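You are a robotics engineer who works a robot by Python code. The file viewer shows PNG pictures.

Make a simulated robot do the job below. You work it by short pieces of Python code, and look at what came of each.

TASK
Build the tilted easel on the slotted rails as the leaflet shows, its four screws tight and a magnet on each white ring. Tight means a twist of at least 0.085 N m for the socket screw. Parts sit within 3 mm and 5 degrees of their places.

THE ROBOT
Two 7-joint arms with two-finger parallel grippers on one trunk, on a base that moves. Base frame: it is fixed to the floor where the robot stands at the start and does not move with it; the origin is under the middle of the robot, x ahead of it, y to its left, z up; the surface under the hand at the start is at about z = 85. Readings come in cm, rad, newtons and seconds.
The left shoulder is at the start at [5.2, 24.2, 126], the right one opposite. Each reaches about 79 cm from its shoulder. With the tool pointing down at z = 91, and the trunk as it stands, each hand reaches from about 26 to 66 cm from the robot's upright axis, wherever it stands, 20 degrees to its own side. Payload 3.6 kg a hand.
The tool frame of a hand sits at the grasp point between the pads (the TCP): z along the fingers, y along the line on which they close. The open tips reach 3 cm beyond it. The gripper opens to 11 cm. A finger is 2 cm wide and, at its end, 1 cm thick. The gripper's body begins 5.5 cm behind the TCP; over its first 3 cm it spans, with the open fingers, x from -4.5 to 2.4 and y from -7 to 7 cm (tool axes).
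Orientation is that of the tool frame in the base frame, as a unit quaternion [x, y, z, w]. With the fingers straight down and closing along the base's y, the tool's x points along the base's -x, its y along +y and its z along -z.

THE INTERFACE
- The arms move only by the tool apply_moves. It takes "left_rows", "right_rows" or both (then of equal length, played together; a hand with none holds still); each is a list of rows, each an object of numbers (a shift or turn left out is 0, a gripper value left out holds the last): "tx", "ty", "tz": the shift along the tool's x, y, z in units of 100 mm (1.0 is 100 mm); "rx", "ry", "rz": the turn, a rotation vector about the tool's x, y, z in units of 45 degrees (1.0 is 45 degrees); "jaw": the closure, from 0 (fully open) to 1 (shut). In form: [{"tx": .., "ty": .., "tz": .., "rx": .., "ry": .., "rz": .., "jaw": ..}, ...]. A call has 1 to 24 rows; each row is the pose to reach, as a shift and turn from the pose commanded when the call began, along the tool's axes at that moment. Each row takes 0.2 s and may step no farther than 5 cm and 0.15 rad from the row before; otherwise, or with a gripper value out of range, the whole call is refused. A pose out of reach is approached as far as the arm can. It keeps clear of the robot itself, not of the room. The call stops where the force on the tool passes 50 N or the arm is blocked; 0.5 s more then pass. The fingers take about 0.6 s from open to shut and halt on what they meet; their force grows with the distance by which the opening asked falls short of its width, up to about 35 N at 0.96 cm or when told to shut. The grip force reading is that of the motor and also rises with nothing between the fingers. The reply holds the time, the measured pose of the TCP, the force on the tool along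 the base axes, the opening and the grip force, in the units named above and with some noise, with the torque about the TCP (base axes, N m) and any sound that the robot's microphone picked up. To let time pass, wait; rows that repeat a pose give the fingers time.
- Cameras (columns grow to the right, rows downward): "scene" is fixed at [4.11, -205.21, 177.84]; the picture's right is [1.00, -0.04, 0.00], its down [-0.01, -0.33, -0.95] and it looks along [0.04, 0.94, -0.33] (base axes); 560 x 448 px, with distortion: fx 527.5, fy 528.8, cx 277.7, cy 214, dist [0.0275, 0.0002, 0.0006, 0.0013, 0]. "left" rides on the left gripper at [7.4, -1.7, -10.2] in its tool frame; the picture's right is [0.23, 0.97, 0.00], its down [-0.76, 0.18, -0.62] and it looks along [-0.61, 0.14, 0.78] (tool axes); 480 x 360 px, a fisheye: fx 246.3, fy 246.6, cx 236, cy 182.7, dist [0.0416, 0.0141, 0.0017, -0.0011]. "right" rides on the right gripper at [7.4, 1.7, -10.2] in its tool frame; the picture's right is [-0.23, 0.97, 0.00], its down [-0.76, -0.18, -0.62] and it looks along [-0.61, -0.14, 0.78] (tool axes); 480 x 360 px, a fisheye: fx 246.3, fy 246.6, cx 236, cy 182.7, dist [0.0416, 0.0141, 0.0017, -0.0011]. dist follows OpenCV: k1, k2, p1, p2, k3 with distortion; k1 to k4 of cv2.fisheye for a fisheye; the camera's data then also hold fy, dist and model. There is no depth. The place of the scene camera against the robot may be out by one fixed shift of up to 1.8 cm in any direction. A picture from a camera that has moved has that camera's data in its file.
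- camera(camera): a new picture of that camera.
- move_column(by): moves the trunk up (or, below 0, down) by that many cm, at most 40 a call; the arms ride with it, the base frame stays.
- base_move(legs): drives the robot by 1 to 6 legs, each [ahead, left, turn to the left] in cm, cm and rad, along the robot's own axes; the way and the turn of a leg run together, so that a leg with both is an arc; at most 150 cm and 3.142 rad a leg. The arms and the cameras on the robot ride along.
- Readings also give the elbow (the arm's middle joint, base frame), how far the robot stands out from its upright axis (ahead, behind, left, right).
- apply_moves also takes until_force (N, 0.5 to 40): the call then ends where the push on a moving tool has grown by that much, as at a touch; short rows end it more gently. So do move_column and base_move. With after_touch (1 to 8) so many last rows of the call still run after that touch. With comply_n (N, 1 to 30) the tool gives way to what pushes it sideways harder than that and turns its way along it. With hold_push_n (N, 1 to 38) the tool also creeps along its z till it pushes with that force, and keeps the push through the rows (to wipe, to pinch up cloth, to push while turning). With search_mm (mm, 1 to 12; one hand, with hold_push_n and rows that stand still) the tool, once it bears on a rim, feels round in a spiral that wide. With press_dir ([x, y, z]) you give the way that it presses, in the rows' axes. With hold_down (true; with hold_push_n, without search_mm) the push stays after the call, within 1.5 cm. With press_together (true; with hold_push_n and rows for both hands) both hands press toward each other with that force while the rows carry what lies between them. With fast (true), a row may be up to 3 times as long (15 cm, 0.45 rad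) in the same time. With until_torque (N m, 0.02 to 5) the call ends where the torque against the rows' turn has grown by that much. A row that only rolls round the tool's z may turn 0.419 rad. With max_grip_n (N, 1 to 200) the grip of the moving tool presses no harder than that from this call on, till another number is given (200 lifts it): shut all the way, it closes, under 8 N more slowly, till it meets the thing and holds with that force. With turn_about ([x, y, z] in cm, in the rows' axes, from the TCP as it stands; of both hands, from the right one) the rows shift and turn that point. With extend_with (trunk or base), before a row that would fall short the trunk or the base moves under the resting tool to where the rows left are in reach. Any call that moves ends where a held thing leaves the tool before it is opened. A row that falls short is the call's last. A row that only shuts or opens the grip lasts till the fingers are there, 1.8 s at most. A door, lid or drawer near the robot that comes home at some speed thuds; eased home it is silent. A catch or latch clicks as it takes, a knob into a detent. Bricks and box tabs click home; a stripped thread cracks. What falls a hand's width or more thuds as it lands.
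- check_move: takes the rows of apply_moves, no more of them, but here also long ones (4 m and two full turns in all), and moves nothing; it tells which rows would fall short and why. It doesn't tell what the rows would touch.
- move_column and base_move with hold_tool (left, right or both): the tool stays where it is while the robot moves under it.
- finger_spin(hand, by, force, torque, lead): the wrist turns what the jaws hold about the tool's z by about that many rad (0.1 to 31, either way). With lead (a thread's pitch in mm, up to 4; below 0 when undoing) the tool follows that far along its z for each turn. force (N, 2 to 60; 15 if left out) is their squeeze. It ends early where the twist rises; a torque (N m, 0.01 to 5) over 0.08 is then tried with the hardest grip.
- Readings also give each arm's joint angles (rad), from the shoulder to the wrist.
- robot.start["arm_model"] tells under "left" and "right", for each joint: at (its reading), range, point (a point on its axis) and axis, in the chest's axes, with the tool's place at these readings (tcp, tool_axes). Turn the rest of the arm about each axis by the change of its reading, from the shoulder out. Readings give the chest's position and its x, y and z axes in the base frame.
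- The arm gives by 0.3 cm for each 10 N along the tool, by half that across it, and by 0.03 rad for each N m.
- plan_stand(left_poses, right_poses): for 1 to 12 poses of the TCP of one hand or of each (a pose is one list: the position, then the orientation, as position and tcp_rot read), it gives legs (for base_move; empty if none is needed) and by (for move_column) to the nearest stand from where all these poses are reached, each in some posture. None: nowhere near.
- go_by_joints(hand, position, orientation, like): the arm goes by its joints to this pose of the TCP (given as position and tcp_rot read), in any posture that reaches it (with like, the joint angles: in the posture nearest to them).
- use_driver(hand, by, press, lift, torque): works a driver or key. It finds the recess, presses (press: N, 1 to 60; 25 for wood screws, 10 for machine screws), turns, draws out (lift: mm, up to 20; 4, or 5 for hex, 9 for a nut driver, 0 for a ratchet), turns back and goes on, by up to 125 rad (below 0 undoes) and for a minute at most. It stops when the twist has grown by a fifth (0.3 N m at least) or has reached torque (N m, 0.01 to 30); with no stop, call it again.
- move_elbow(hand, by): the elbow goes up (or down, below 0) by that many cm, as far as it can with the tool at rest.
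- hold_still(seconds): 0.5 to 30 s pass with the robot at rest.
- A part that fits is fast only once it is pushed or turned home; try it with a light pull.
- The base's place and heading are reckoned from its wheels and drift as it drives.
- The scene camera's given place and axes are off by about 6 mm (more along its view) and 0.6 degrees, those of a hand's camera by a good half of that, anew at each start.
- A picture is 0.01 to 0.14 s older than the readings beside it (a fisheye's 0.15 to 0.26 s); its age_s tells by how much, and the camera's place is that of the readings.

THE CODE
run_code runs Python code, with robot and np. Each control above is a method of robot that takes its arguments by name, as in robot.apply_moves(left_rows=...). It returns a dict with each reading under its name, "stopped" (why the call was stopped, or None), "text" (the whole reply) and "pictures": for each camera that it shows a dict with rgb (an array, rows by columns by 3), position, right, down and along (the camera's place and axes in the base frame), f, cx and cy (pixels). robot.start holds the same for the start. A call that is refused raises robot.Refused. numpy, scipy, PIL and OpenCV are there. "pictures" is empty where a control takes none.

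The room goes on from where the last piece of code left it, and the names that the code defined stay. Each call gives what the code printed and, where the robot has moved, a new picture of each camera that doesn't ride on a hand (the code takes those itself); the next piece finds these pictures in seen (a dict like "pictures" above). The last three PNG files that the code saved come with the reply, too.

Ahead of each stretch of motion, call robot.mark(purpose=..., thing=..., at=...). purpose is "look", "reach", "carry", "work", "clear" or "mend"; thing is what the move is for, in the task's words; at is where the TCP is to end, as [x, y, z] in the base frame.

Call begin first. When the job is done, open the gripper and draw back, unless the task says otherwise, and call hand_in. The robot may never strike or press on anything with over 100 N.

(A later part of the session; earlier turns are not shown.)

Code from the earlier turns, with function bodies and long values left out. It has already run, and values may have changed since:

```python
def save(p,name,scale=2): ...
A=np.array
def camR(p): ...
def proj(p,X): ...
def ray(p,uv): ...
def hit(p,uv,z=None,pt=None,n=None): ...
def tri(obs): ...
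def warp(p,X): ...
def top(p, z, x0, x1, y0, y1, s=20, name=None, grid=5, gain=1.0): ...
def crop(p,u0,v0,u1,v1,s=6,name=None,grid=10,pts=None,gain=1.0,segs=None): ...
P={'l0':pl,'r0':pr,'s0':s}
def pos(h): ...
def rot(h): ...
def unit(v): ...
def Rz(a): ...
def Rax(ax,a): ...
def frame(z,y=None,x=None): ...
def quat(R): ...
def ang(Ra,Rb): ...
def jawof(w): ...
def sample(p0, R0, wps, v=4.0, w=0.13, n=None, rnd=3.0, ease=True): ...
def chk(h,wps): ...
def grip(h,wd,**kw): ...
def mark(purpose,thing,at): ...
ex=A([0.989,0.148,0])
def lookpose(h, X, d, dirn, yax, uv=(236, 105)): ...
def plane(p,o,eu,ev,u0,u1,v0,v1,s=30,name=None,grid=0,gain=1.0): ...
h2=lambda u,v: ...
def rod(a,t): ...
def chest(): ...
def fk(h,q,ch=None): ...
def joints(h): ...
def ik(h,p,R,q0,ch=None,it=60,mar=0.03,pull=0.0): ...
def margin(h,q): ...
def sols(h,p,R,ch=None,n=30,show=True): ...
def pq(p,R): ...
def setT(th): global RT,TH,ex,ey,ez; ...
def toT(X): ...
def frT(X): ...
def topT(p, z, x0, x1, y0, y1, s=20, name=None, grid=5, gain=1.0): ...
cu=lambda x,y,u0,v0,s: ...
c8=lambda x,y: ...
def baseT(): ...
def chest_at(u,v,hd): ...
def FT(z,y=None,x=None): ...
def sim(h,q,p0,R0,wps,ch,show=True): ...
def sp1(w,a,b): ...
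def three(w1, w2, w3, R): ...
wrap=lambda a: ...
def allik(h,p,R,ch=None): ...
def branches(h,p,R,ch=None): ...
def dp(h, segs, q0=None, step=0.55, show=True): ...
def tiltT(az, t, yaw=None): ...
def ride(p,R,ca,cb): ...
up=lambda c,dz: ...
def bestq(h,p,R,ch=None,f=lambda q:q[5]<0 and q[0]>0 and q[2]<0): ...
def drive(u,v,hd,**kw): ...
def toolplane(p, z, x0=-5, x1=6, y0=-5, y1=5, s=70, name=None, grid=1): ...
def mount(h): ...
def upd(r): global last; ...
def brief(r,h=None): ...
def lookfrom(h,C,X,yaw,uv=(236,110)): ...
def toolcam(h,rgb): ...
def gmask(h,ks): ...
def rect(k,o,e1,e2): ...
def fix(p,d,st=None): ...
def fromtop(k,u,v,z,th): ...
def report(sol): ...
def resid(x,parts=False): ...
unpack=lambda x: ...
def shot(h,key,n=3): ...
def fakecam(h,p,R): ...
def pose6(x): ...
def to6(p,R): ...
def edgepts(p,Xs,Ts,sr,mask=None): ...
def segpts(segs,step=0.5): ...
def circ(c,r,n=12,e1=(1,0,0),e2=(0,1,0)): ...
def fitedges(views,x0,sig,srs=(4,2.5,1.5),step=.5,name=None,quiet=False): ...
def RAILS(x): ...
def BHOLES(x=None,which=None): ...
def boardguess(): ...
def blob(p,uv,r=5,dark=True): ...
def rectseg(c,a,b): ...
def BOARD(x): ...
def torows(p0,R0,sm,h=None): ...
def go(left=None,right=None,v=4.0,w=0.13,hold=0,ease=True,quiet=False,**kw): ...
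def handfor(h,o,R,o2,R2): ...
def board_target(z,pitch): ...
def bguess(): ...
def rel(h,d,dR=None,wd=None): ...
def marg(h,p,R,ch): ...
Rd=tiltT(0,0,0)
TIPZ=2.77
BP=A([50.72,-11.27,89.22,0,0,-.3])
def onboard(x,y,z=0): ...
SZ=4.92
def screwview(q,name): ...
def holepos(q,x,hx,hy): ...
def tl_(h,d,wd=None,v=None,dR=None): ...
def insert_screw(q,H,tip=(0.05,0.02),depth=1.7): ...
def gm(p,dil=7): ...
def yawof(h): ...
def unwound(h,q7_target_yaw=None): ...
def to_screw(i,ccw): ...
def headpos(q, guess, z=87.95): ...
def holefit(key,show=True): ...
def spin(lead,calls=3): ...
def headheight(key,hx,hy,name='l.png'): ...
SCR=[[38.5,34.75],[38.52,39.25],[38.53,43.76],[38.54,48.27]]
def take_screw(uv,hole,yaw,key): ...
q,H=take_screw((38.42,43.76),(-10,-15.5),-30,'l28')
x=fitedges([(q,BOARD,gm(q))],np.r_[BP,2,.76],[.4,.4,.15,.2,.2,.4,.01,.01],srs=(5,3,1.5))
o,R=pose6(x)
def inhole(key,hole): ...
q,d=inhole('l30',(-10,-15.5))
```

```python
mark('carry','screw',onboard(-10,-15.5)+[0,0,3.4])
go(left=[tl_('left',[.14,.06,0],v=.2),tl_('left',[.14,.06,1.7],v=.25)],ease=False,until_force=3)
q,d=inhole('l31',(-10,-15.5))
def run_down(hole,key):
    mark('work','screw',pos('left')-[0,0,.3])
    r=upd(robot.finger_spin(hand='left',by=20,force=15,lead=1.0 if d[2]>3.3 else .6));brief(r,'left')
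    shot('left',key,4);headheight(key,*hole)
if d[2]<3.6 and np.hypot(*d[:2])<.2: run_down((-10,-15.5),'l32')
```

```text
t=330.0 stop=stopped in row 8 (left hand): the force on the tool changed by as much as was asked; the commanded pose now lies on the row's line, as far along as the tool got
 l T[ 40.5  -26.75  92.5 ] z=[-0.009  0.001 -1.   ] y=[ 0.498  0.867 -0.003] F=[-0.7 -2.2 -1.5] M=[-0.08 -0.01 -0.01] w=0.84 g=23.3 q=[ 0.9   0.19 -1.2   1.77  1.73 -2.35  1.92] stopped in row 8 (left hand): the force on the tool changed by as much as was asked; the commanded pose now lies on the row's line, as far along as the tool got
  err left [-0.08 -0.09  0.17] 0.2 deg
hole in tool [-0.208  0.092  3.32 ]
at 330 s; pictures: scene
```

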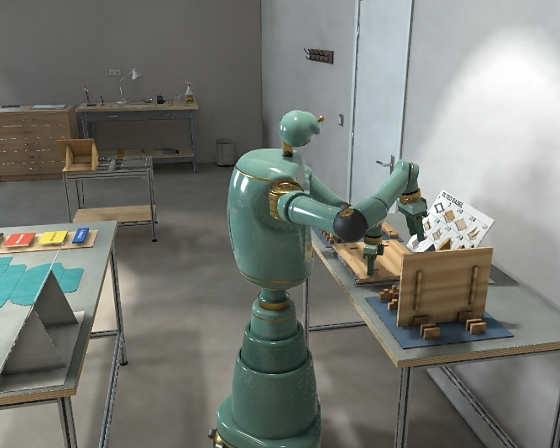

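```python
toolplane(q,2.25,-1.5,2,-1.5,1.5,200,'r.png',grid=.5)
go(left=[tl_('left',[-.15,.03,0])],v=.3,ease=False)
run_down((-10,-15.5),'l32')
```

```text
t=330.4 stop=None
 l T[ 40.47 -26.64  92.57] z=[-0.011  0.002 -1.   ] y=[ 0.499  0.866 -0.003] F=[-5.3 -0.2 -0.6] M=[ 0.    0.07 -0.02] w=0.84 g=22.6 q=[ 0.9   0.19 -1.19  1.76  1.73 -2.34  1.92] 
  err left [-0.18  0.16  0.07] 0.2 deg
t=385.2 stop=None
 l T[ 40.59 -26.68  92.25] z=[ 0.001  0.006 -1.   ] y=[-0.992  0.123 -0.   ] F=[-0.5  0.5  0.1] M=[-0.01  0.02  0.  ] w=1.57 g=0.0 q=[ 1.29  0.24 -1.64  1.76  1.75 -1.81 -2.48] fingers rolled: 20.001 | strokes: 7
fit [ 50.71 -11.19  89.15   0.04   0.04  -0.21   2.     0.76] sd [0.04 0.04 0.05 0.19 0.16 0.19 0.01 0.01] n 41 med 0.15
hole in tool [-0.01  -0.059  3.106]
at 385 s; pictures: scene, r.png, l.png
```

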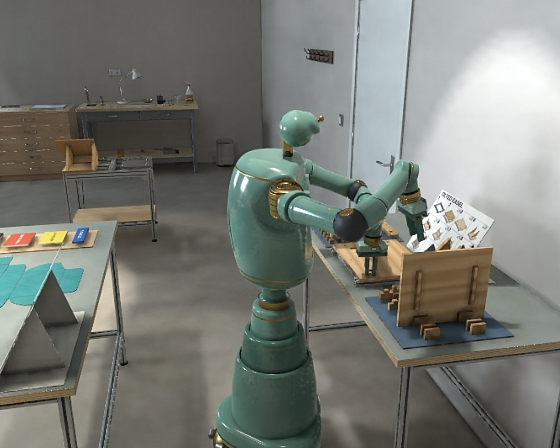

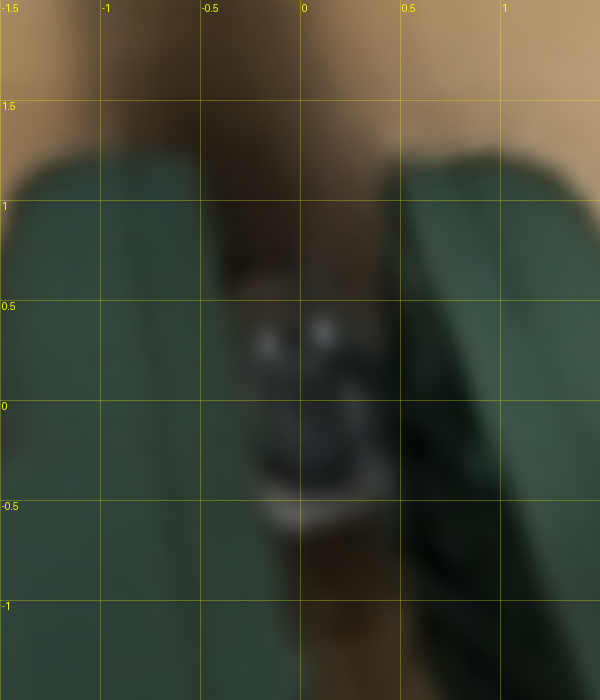

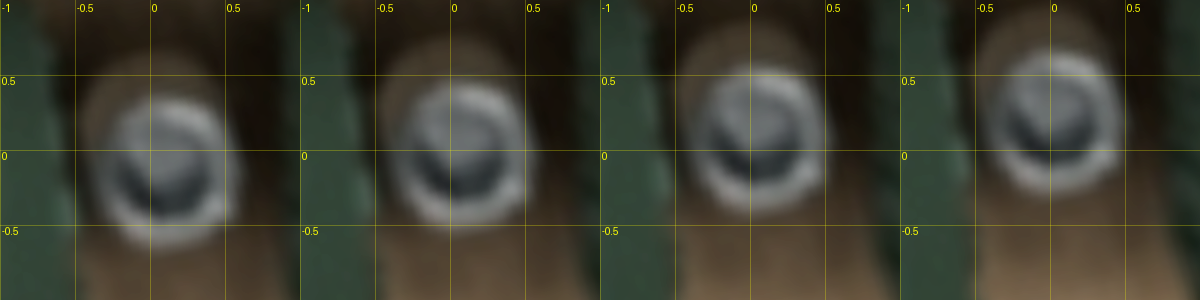

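```python
def to_screw(i,ccw):
    p0=pos('left');y0=yawof('left');t=frT(SCR[i]+[87.95-.45+TIPZ])
    mark('clear','screw',p0+[0,0,3])
    go(left=[(p0+[0,0,3],None,2.4)],v=1.5,ease=False,quiet=True)
    mark('reach','screw',t)
    a=p0+[0,0,3];b=t+[0,0,7.5];wp=[]
    for f in(1/3,2/3,1):
        p=a+(b-a)*f+ex*(4 if f<1 else 0);p[2]=max(p[2],97.7);wp.append((p,tiltT(0,0,y0+ccw*f)))
    go(left=wp+[(t+[0,0,3],Rd,None,3)],w=.27,fast=True,quiet=True)
    q=shot('left','ls%d'%i,4);brief(last,'left')
    return q
y0=yawof('left');print(y0)
q=to_screw(3,360-y0)
topT(q,87.95,37,40,45,51,150,'l.png',grid=.5)
```

```text
82.9347975580036
t=390.9 stop=None
 l T[38.37 48.45 93.09] z=[-0.005 -0.002 -1.   ] y=[ 0.001  1.    -0.002] F=[-0.2 -0.8 -0.2] M=[ 0.02 -0.   -0.02] w=2.34 g=0.1 q=[ 1.43  1.83 -1.97  1.24  2.19 -1.19 -0.11]
at 391 s; pictures: scene, l.png
```

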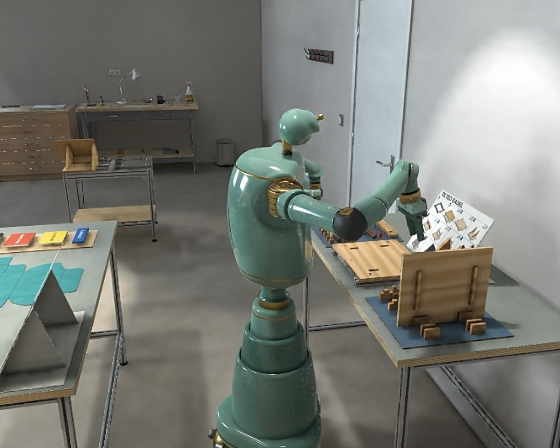

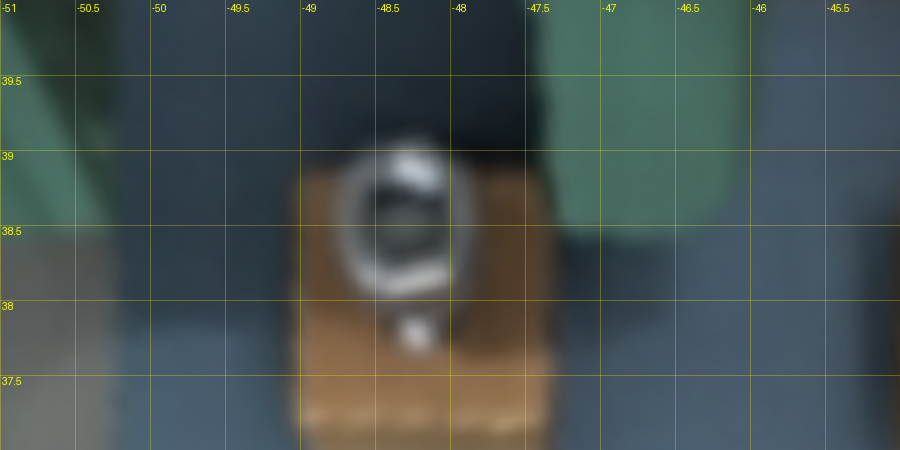

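```python
q,H=take_screw((38.57,48.3),(-10,15.5),-15,'l33')
```

```text
t=393.1 stop=None
 l T[38.59 48.16 90.44] z=[-0.005 -0.001 -1.   ] y=[ 0.002  1.    -0.001] F=[0.1 0.8 0.6] M=[-0.02  0.    0.01] w=0.85 g=19.5 q=[ 1.42  1.76 -2.08  1.19  2.23 -1.08 -0.18] 
t=396.6 stop=None
 l T[40.84  4.18 95.44] z=[ 0.003 -0.    -1.   ] y=[0.254 0.967 0.   ] F=[-0.7 -1.  -0.5] M=[ 0.01 -0.01  0.  ] w=0.85 g=19.6 q=[ 1.2   1.31 -1.57  2.34  1.64 -1.6   1.53] 
  err left [ 0.04 -0.1  -0.2 ] 0.3 deg
fit [ 50.6  -11.26  89.24   0.07  -0.02   0.02   2.     0.76] sd [0.02 0.03 0.07 0.19 0.19 0.11 0.01 0.01] n 69 med 0.39
[40.668  4.223 89.25 ] [40.592  4.233 89.25 ] in tool [ 0.193 -0.008  6.186]
at 397 s; pictures: scene, l.png
```

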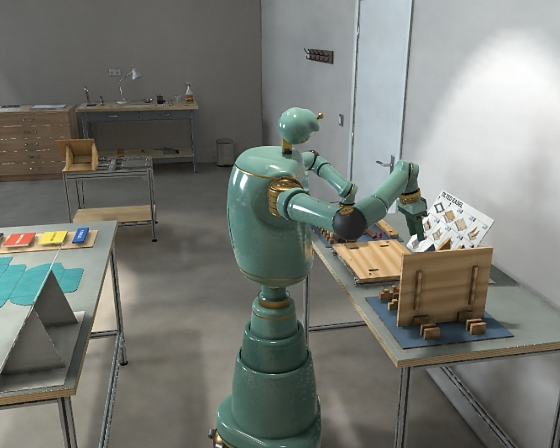

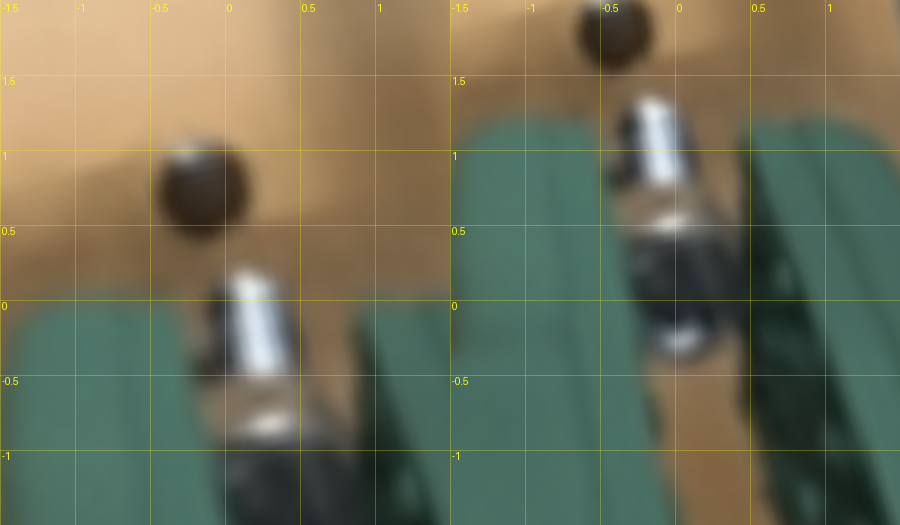

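```python
tip=A([-.06,.1])
go(left=[tl_('left',[.2-tip[0],-.01-tip[1],.85])],v=.4,ease=False,quiet=True)
q,d=inhole('l34',(-10,15.5));toolplane(q,5.05,-1.5,2,-1.5,1.5,200,'r.png',grid=.5)
e=(d[:2]-[0.04,0])-tip;print(e)
go(left=[tl_('left',[e[0],e[1],.1],v=.2),tl_('left',[e[0],e[1],2.0],v=.25)],ease=False,until_force=3)
q,d=inhole('l35',(-10,15.5))
if d[2]<3.8 and np.hypot(*d[:2])<.25: run_down((-10,15.5),'l36')
```

```text
hole in tool [0.083 0.096 5.543]
[ 0.103 -0.004]
t=399.0 stop=stopped in row 5 (left hand): the force on the tool changed by as much as was asked; the commanded pose now lies on the row's line, as far along as the tool got
 l T[40.52  4.18 93.89] z=[ 0.001  0.    -1.   ] y=[0.254 0.967 0.   ] F=[0.2 0.6 0.8] M=[-0.01  0.02 -0.03] w=0.84 g=19.2 q=[ 1.16  1.3  -1.59  2.32  1.58 -1.56  1.53] stopped in row 5 (left hand): the force on the tool changed by as much as was asked; the commanded pose now lies on the row's line, as far along as the tool got
  err left [-0.14 -0.07  1.24] 0.1 deg
hole in tool [-0.08   0.161  4.751]
at 399 s; pictures: scene, r.png
```

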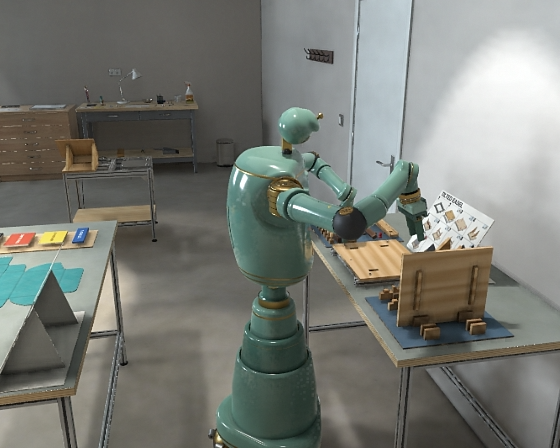

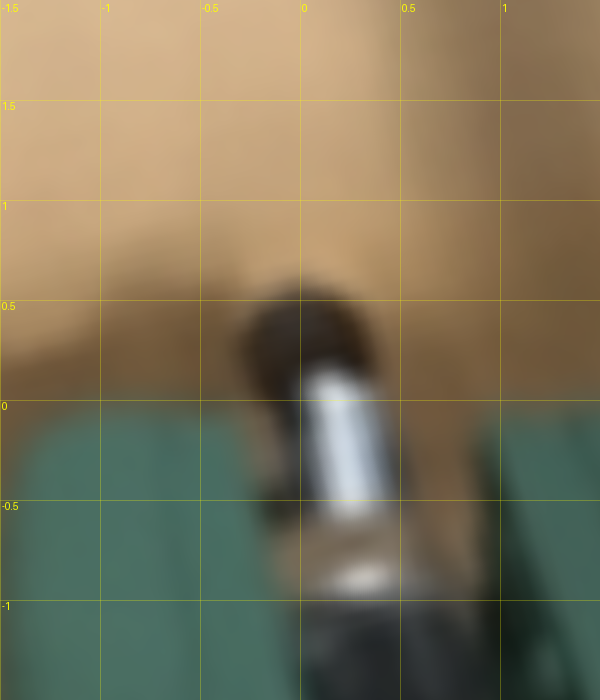

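```python
toolplane(q,4.75,-1.5,2,-1.5,1.5,200,'r.png',grid=.5)
go(left=[tl_('left',[-.03,.03,1.45],v=.25)],ease=False,until_force=3.5)
q,d=inhole('l35',(-10,15.5))
if d[2]<3.8 and np.hypot(*d[:2])<.25: run_down((-10,15.5),'l36')
```

```text
t=399.9 stop=stopped in row 2 (left hand): the force on the tool changed by as much as was asked; the commanded pose now lies on the row's line, as far along as the tool got
 l T[40.65  4.05 93.96] z=[ 0.004 -0.001 -1.   ] y=[0.255 0.967 0.   ] F=[1.2 0.6 0.6] M=[0.05 0.03 0.02] w=0.84 g=19.5 q=[ 1.15  1.3  -1.59  2.32  1.58 -1.56  1.53] stopped in row 2 (left hand): the force on the tool changed by as much as was asked; the commanded pose now lies on the row's line, as far along as the tool got
  err left [ 0.09 -0.15  1.51] 0.2 deg
hole in tool [-0.017  0.133  4.753]
at 400 s; pictures: scene, r.png
```

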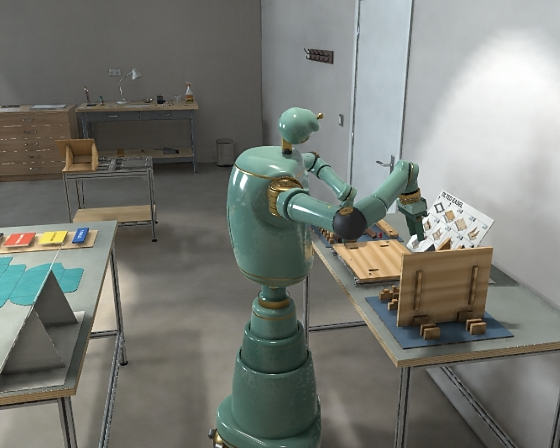

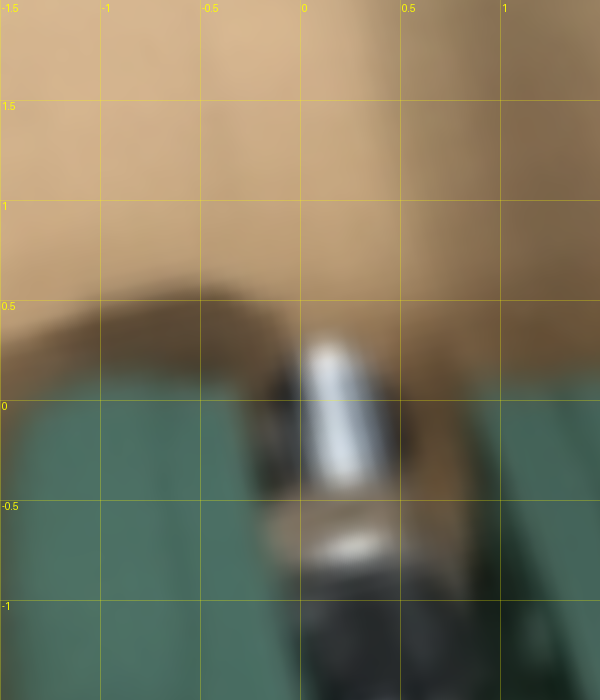

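```python
mark('mend','screw',onboard(-10,15.5)+[0,0,3.4])
rows=[dict(tx=-.014*f,ty=.008*f) for f in(.33,.66,1,1,1,1,1,1,1,1,1,1,1,1,1,1)]
r=upd(robot.apply_moves(left_rows=rows,hold_push_n=3));brief(r,'left')
q,d=inhole('l35',(-10,15.5));toolplane(q,d[2],-1.5,2,-1.5,1.5,200,'r.png',grid=.5)
```

```text
t=403.4 stop=None
 l T[40.78  4.26 93.86] z=[ 0.005 -0.001 -1.   ] y=[ 0.255  0.967 -0.   ] F=[1.6 0.6 1. ] M=[-0.02 -0.07  0.02] w=0.84 g=19.2 q=[ 1.15  1.3  -1.58  2.32  1.58 -1.55  1.52] 
hole in tool [0.116 0.02  4.579]
at 403 s; pictures: scene, r.png
```

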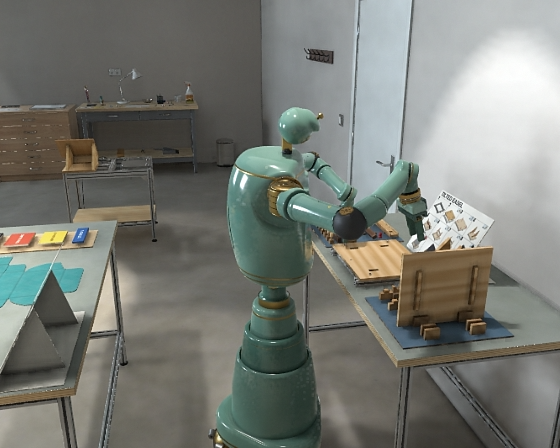

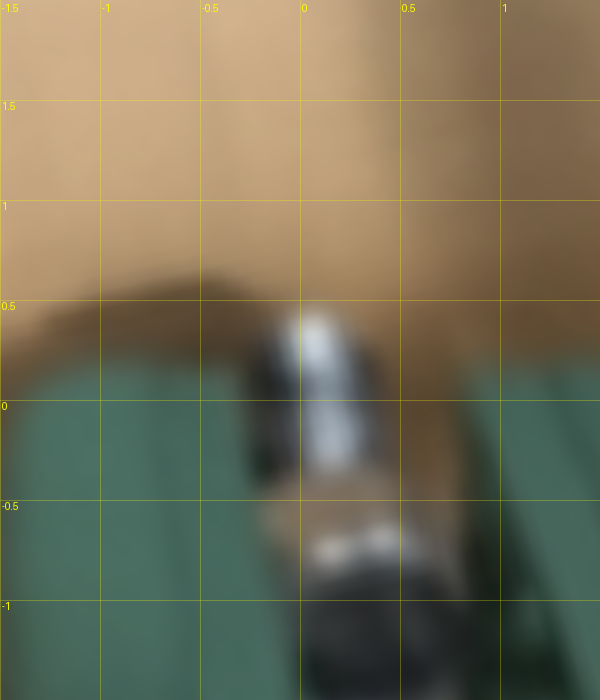

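```python
toolplane(q,2.3,-1.5,2,-1.5,1.5,200,'l.png',grid=.5)
go(left=[tl_('left',[.04,0,1.25],v=.2)],ease=False,until_force=5)
q,d=inhole('l35',(-10,15.5));toolplane(q,2.3,-1.5,2,-1.5,1.5,200,'r.png',grid=.5)
```

```text
t=405.2 stop=None
 l T[40.65  4.28 92.64] z=[ 0.003 -0.    -1.   ] y=[0.255 0.967 0.001] F=[ 2.1 -1.8  0.5] M=[-0.07 -0.04  0.  ] w=0.86 g=19.4 q=[ 1.12  1.29 -1.59  2.29  1.53 -1.52  1.51] 
  err left [-0.1   0.01  0.03] 0.1 deg
hole in tool [ 0.065 -0.008  3.359]
at 405 s; pictures: scene, l.png, r.png
```

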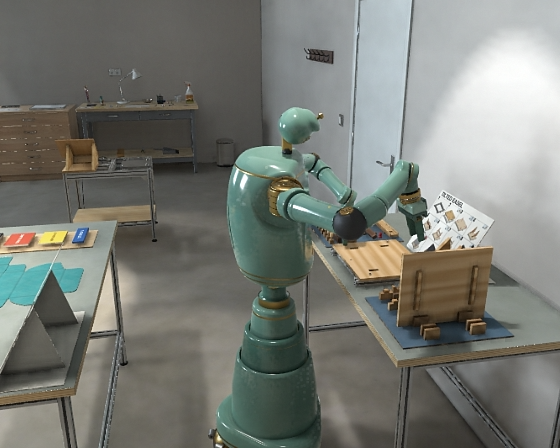

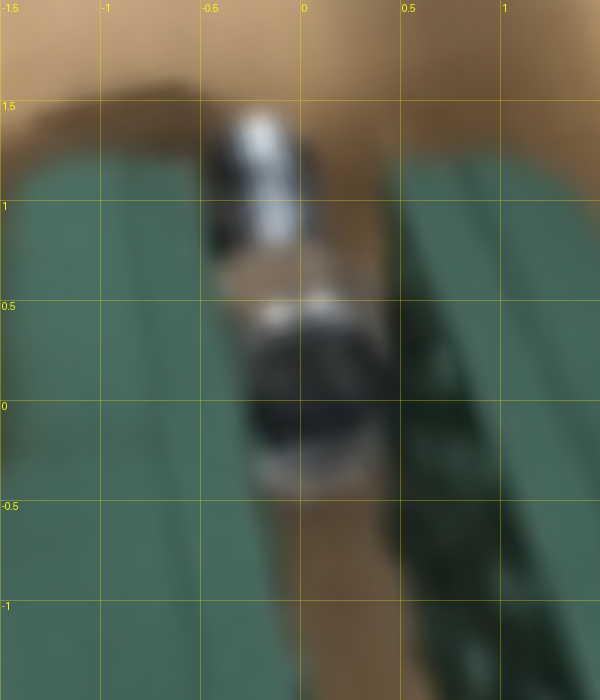

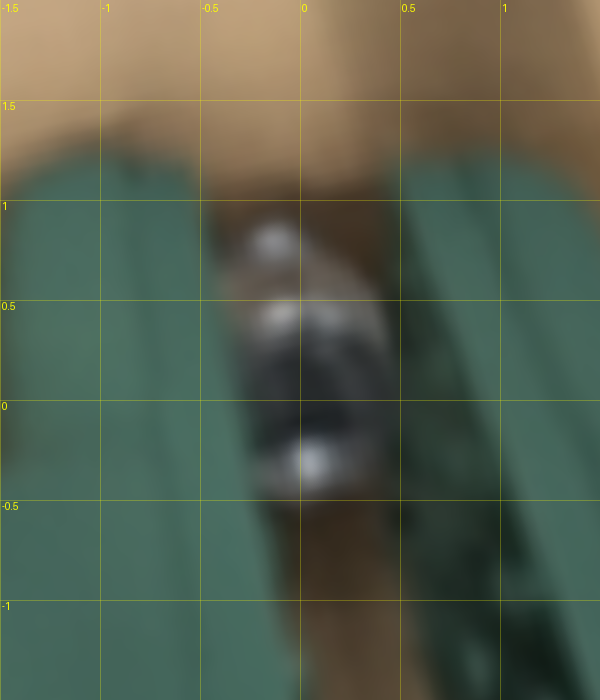

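```python
run_down((-10,15.5),'l36');save(P['l36'],'r.png')
```

```text
t=466.3 stop=None
 l T[40.67  4.31 92.32] z=[ 0.015  0.009 -1.   ] y=[0.99  0.138 0.016] F=[ 0.9 -0.2  0.2] M=[-0.01  0.02  0.01] w=1.53 g=0.0 q=[ 0.69  1.25 -1.12  2.29  1.54 -1.68  0.35] fingers rolled: 20.001 | strokes: 8
fit [ 50.63 -11.33  89.18  -0.04   0.08  -0.43   2.     0.76] sd [0.04 0.04 0.06 0.19 0.15 0.19 0.01 0.01] n 55 med 0.12
hole in tool [-0.09   0.017  3.14 ]
at 466 s; pictures: scene, l.png, r.png
```

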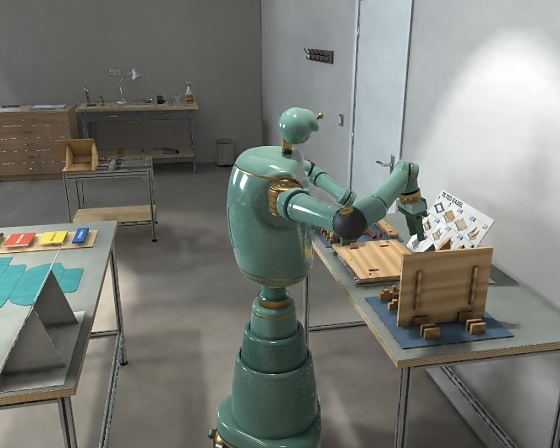

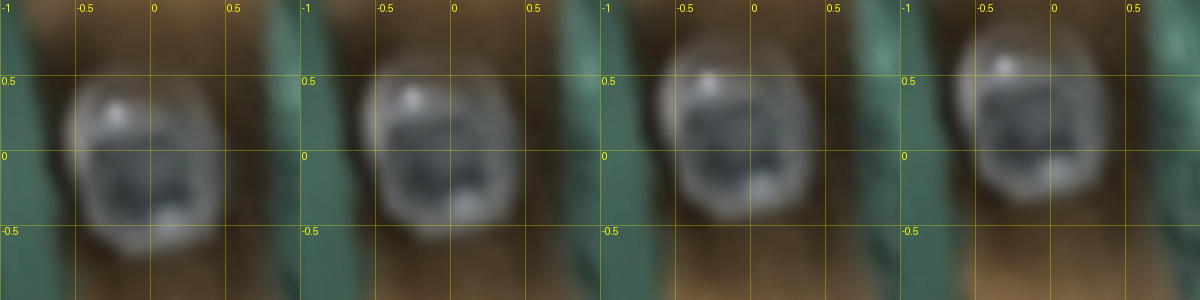

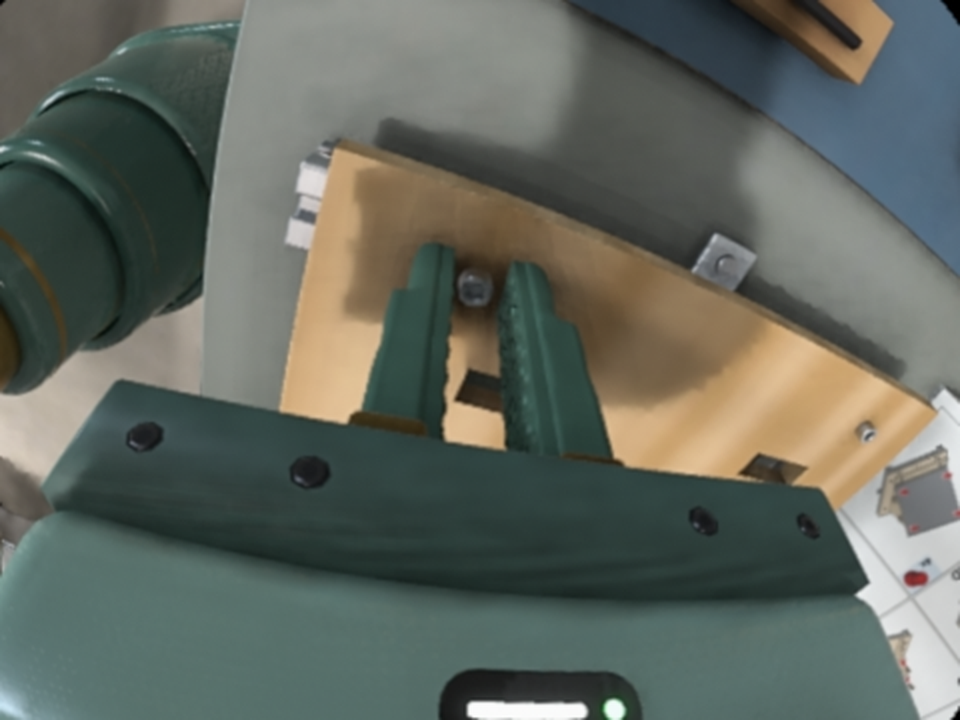

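```python
RH=FT([0,1,0],y=[0,0,1]);RK=tiltT(0,0,-90)
def margq(h,p,R,ch):
    o=[x for x in allik(h,frT(p),R,ch) if x[0][5]<0 and x[0][2]<0 and x[0][0]>0]
    if not o: return -1
    return max(min(x[1],x[0][3]-.35) for x in o)
tl=[('right',[40.7,4.3,98.5],tiltT(0,0,30)),('right',[60.7,4.3,98.5],tiltT(0,0,30)),('right',[40.7,-26.7,98.5],Rd),('right',[60.7,-26.7,98.5],Rd),('right',[52,-51,100],Rd),('right',[52,.3,104],Rd),('right',[48,10,104],RH),('left',[48,15,106],RK),('left',[46,22.3,89.5],RK),('left',[58.5,40,89],RK),('left',[42.4,42,89.5],RK)]
for b in[(6,0,10),(4,0,10),(6,-3,5),(8,-3,0),(5,2,5),(8,0,0)]:
    ch=chest_at(*b);print(b,np.round([margq(h,p,R,ch) for h,p,R in tl],2))
ch=chest_at(6,-1,5)
branches('right',frT([48,10,104]),RH,ch);branches('left',frT([46,22.3,89.5]),RK,ch)
```

```text
(6, 0, 10) [0.56 0.59 0.13 0.94 0.9  0.8  0.74 0.74 0.8  0.47 0.8 ]
(4, 0, 10) [0.62 0.54 0.2  0.95 0.89 0.8  0.75 0.74 0.89 0.23 0.89]
(6, -3, 5) [0.52 0.31 0.19 0.94 0.89 0.62 0.67 0.63 0.7  0.57 0.78]
(8, -3, 0) [0.43 0.2  0.19 0.94 0.89 0.52 0.67 0.45 0.54 0.85 0.65]
(5, 2, 5) [0.61 0.47 0.25 0.96 0.91 0.77 0.71 0.72 0.76 0.62 0.73]
(8, 0, 0) [0.52 0.32 0.2  0.94 0.9  0.61 0.66 0.48 0.54 0.92 0.58]
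    j6+1 n=10 [ 1.16  0.52 -1.67  1.67  0.26  0.43  2.15] m=0.85 elbow [ 39. -35. 113.] ez range 98 127
    j6-1 n=9 [ 0.53  0.3  -0.78  1.67  2.08 -0.83  0.53] m=0.70 elbow [ 29. -30. 101.] ez range 97 105
    j6-1 n=7 [ 1.3   0.49 -1.86  1.67 -2.26 -0.51 -1.04] m=0.60 elbow [ 41. -34. 116.] ez range 107 127
    j6+1 n=15 [ 1.37  0.73 -1.81  1.81 -2.31  1.44  2.24] m=0.55 elbow [ 31.  45. 119.] ez range 98 131
    j6-1 n=17 [ 0.71  0.61 -0.92  1.81  1.58 -2.12 -0.04] m=0.70 elbow [ 24.  41. 106.] ez range 98 131
at 466 s; pictures: none, as the robot has not moved
```

```python
ch=chest_at(5,0,6)
RH=tiltT(90,45);RK45=tiltT(-90,45,-90)
branches('right',frT([49,2,108]),RH,ch);branches('left',frT([49,8,107]),RK45,ch)
t=frT([46,22.3,94.5]);mark('reach','hex key',frT([46,22.3,89.5]))
go(left=[(pos('left')+[0,0,3],None,1.9),(frT([45,17,97]),RK),(t,RK)],v=3)
drive(5,0,6,hold_tool='left')
q=shot('left','l37',5);save(q,'r.png');topT(q,87.4,42,52,13,28,80,'l.png',grid=1)
```

```text
j6+1 n=1 [ 0.57 -0.16 -0.13  1.93  2.7   2.77  2.72] m=0.10 elbow [ 29. -16. 101.] ez range 101 101
    j6+1 n=11 [ 1.81  0.67 -1.95  1.93 -1.38  0.6  -2.17] m=0.58 elbow [ 40. -38. 130.] ez range 103 137
    j6-1 n=14 [ 1.81  0.67 -1.95  1.93  2.07 -0.6   1.28] m=0.58 elbow [ 40. -38. 130.] ez range 101 137
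    j6+1 n=12 [ 1.01  0.52 -0.91  1.78 -2.06  1.56  2.01] m=0.74 elbow [ 29.  41. 112.] ez range 104 139
    j6-1 n=2 [ 0.69  0.09 -0.34  1.78  2.   -2.36  0.08] m=0.50 elbow [ 27.  29. 103.] ez range 102 103
    j6-1 n=10 [ 0.9   0.43 -0.75  1.78  1.98 -1.75 -0.14] m=0.74 elbow [ 29.  38. 109.] ez range 104 133
t=468.5 stop=None
 l T[46.07 22.19 94.59] z=[-0.003  0.004 -1.   ] y=[ 1.     0.004 -0.003] F=[-0.3 -0.1 -0.1] M=[ 0.02 -0.02  0.01] w=1.92 g=0.1 q=[ 0.65  1.64 -1.07  1.95  1.78 -1.28 -0.6 ] 
  err left [ 0.07 -0.11  0.09] 0.4 deg
t=472.9 stop=None
 l T[46.23 21.96 94.58] z=[-0.004  0.003 -1.   ] y=[ 1.     0.004 -0.004] F=[-0.5 -0.6  0.6] M=[ 0.01 -0.    0.01] w=1.92 g=0.1 q=[ 1.03  0.67 -1.21  1.84  1.78 -2.03  0.08]
 r T[ 54.39 -22.95 118.88] z=[ 0.252  0.074 -0.965] y=[-0.361  0.932 -0.023] F=[ 0.  -0.3  0.4] M=[ 0.02  0.02 -0.03] w=4.46 g=0.0 q=[ 1.65  1.03 -1.23  1.95  2.22 -2.08  1.34] 
base [ 5.023 -0.173  5.777]
at 473 s; pictures: scene, r.png, l.png
```

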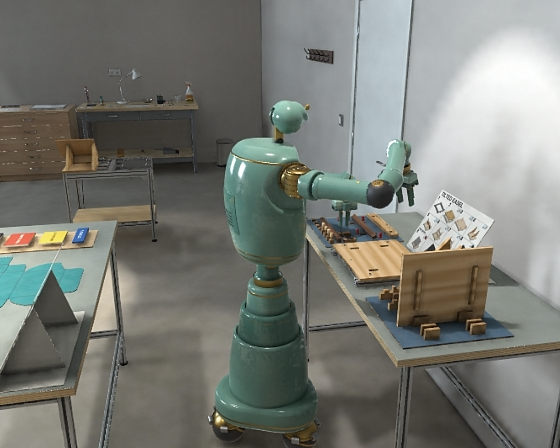

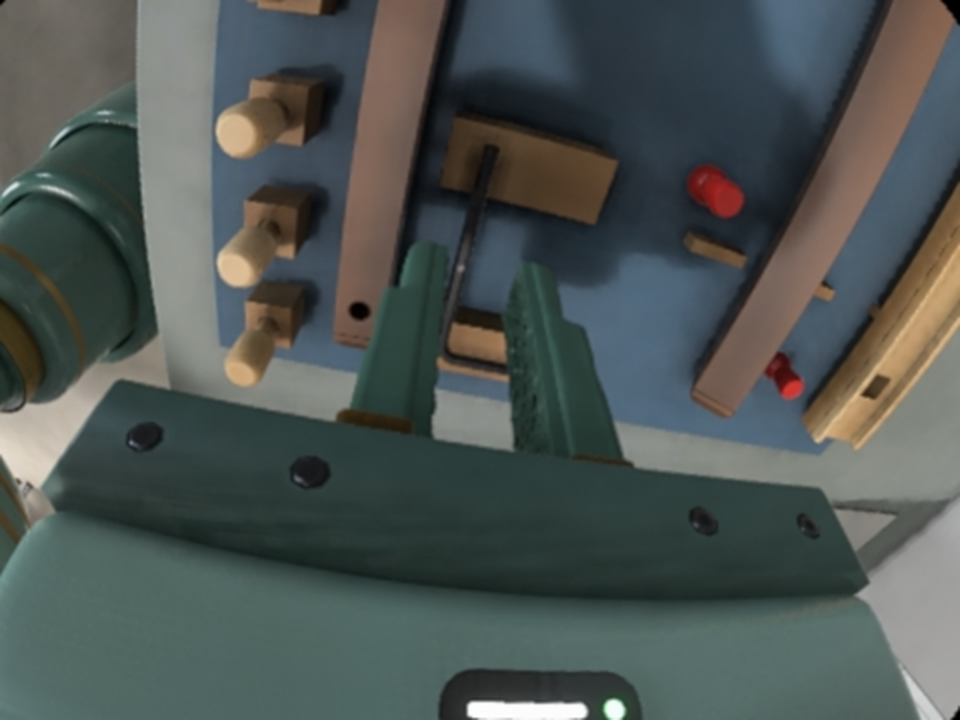

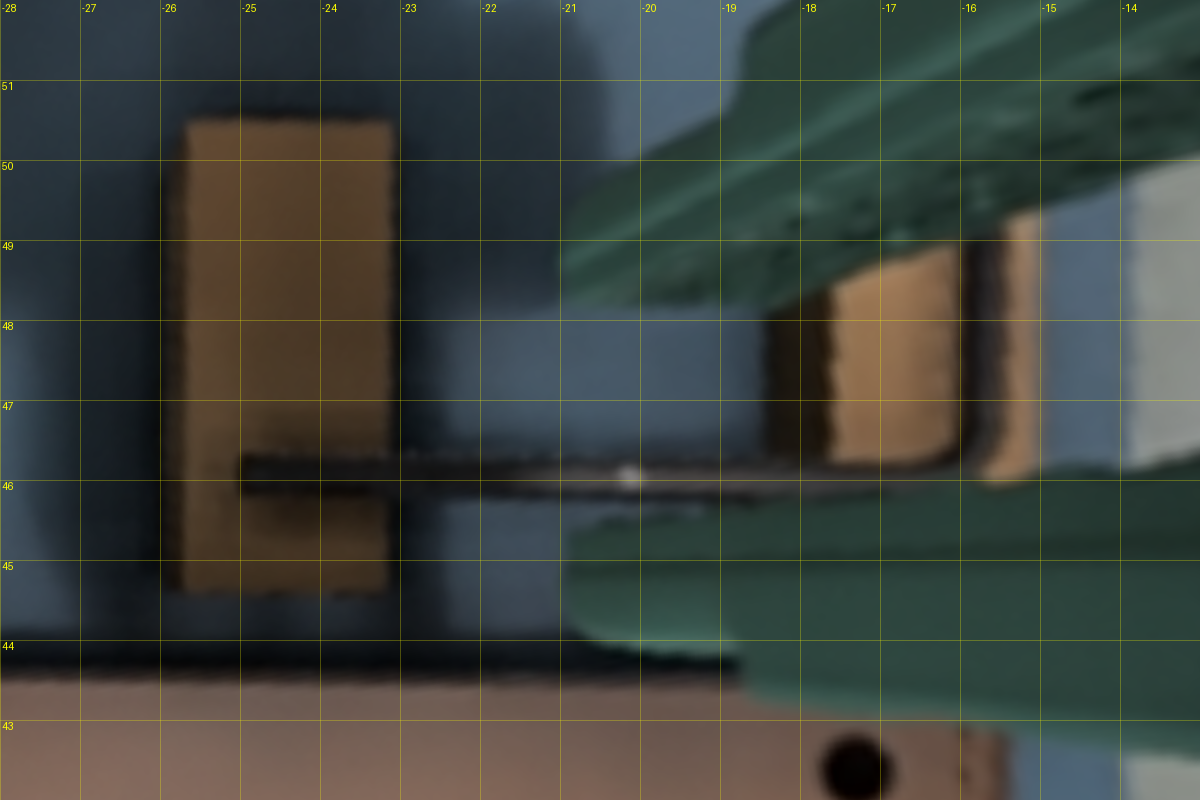

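```python
RKp=tiltT(0,0,-90.8);KP=frT([46.02,21.6,89.45])
go(left=[(KP+[0,0,1.5],RKp),(KP,RKp,None,1)],v=2,ease=False)
q=shot('left','l38',4);toolplane(q,2.05,-8,5,-2,5,80,'l.png',grid=1)
grip('left',0,max_grip_n=14);KPm=(pos('left'),rot('left'))
q=shot('left','l39',4);toolplane(q,2.05,-8,5,-2,5,80,'r.png',grid=1)
```

```text
t=474.1 stop=None
 l T[46.12 21.6  89.48] z=[ 0.002  0.001 -1.   ] y=[ 1.    -0.01   0.002] F=[ 0.5 -0.6  0.2] M=[-0.02  0.01 -0.01] w=1.92 g=0.1 q=[ 0.92  0.63 -1.21  1.76  1.6  -1.91 -0.04] 
  err left [ 0.1  -0.    0.03] 0.3 deg
t=475.0 stop=None
 l T[46.09 21.63 89.49] z=[ 0.001  0.    -1.   ] y=[ 1.    -0.01   0.001] F=[-1.1 -0.9  0.7] M=[-0.03  0.01  0.01] w=0.47 g=25.2 q=[ 0.92  0.63 -1.21  1.76  1.61 -1.91 -0.04]
at 475 s; pictures: scene, l.png, r.png
```

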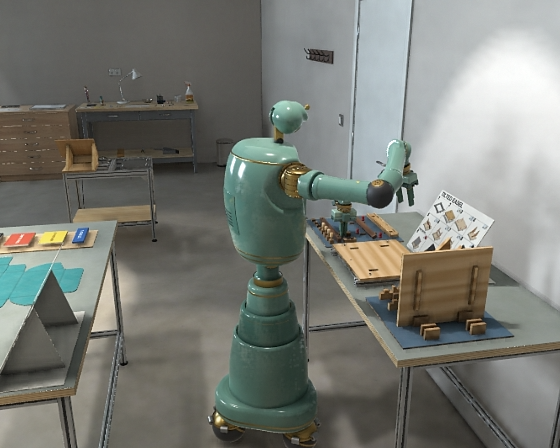

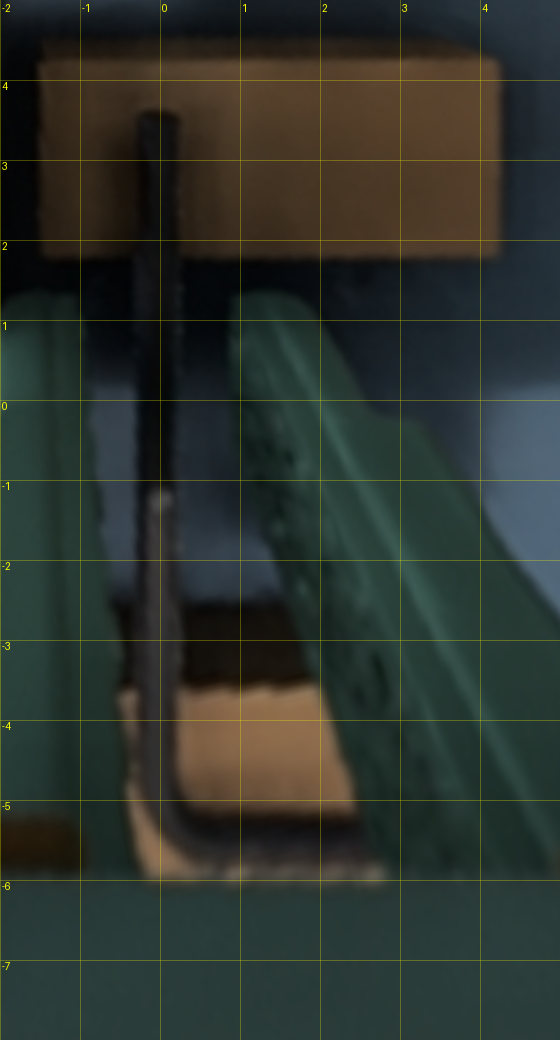

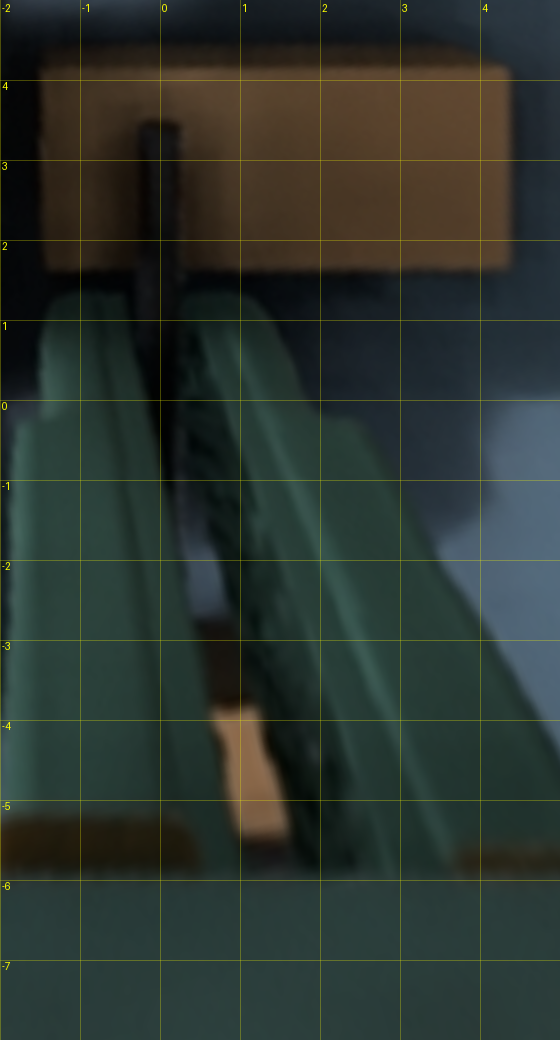

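```python
go0=go
def go(*a,hold=2,**k): return go0(*a,hold=hold,**k)
LH=frT([50,11,107]);KZ=2.06
def right_for(pl,Rl,back=0):
    R=frame(Rl[:,0],y=-Rl[:,2]);return pl+Rl@A([-4.72-back,0,KZ]),R
pr_,Rr_=right_for(LH,RK45,4.5);print(toT(pr_),toT(Rr_[:,1]),toT(Rr_[:,0]))
lw=[(pos('left')+[0,0,4],None,None,2),(frT([49,17,100]),tiltT(-90,20,-90)),(LH,RK45)]
a=chk('left',lw);b=chk('right',[(pr_,Rr_)])
if 'every row' in a['text'] and 'every row' in b['text']:
    mark('carry','hex key',LH)
    go(left=lw,right=[(pr_,Rr_,2.4)],v=3,w=.1)
    save(shot('right','r40',4),'r.png');save(shot('left','l40',4),'l.png')
```

```text
[ 50.      3.024 112.063] [-0.     0.707  0.707] [-1. -0.  0.]
left 5 rows: every row is in reach
right 4 rows: every row is in reach
t=477.7 stop=None
 l T[ 49.68  10.82 106.8 ] z=[-0.005 -0.707 -0.707] y=[ 1.    -0.005 -0.003] F=[-0.4 -0.  -0.7] M=[ 0.03  0.01 -0.01] w=0.50 g=15.1 q=[ 0.96  0.56 -0.83  1.76  2.07 -1.64 -0.25]
 r T[ 49.86   2.93 112.05] z=[-0.003  0.709 -0.706] y=[0.003 0.706 0.709] F=[-0.3 -0.2 -0.4] M=[-0.01  0.02  0.  ] w=2.39 g=0.0 q=[ 1.26  0.61 -1.13  1.9   1.91 -1.3   1.63] 
  err left [-0.32 -0.18 -0.2 ] 0.3 deg
  err right [-0.14 -0.09 -0.01] 0.2 deg
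at 478 s; pictures: scene, r.png, l.png
```

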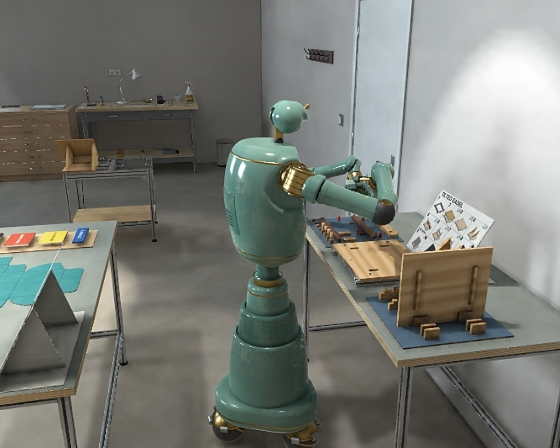

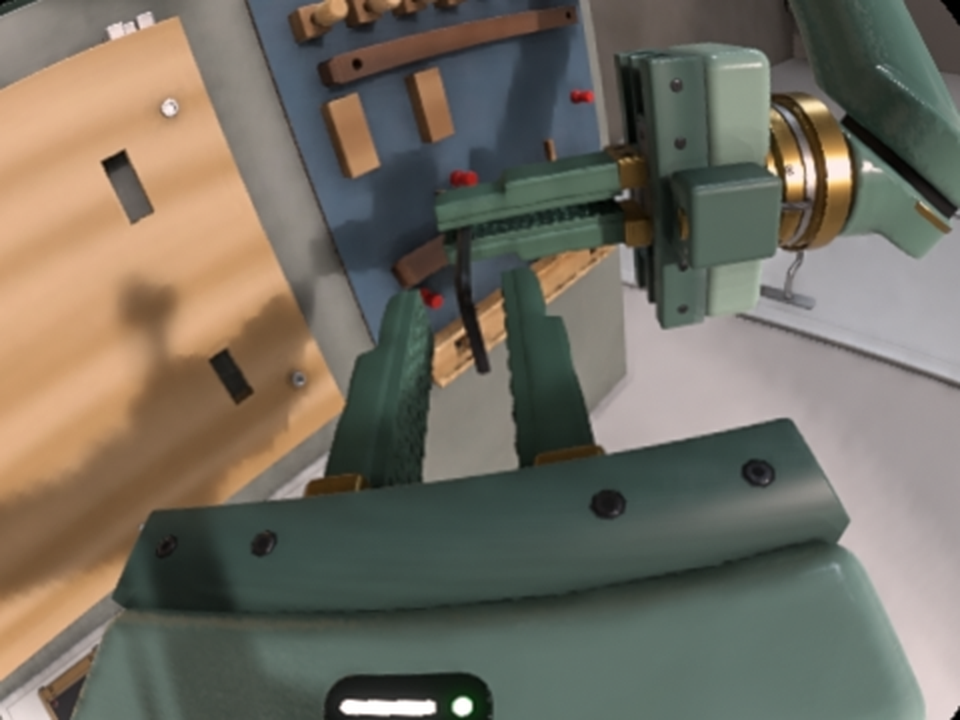

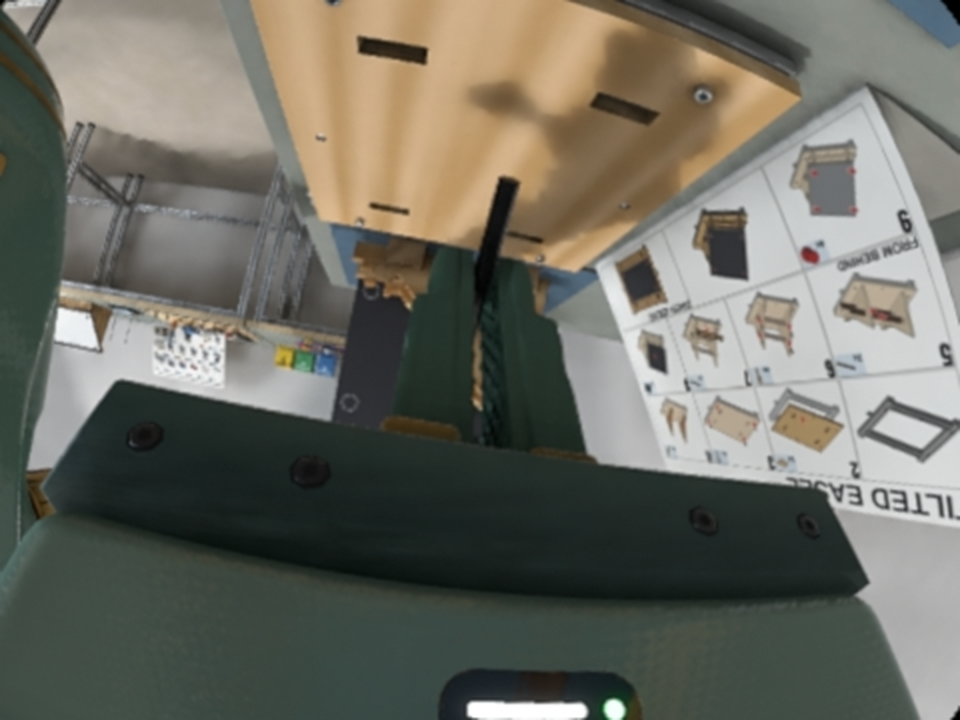

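```python
q=P['r40'];pl_,Rl_=pos('left'),rot('left')
K=lambda x,y,z=KZ:pl_+Rl_@A([x,y,z])
segs=[(K(3.45,0),K(-5.8,0)),(K(-5.8,0),K(-5.8,3.3))]
for sy in(-1,1):
    for yy in(.25,1.25): segs+=[(K(-1,sy*yy,0),K(-1,sy*yy,2.77))]
    segs+=[(K(-1,sy*.25,2.77),K(-1,sy*1.25,2.77))]
crop(q,195,75,295,205,8,'r.png',grid=0,segs=segs,gain=1.5)
print('key bend in right tool',rot('right').T@(K(-6.05,0)-pos('right')),rot('right').T@Rl_[:,0])
```

```text
key bend in right tool [ 0.187 -0.202  3.24 ] [-0.004 -0.002  1.   ]
at 478 s; pictures: r.png
```

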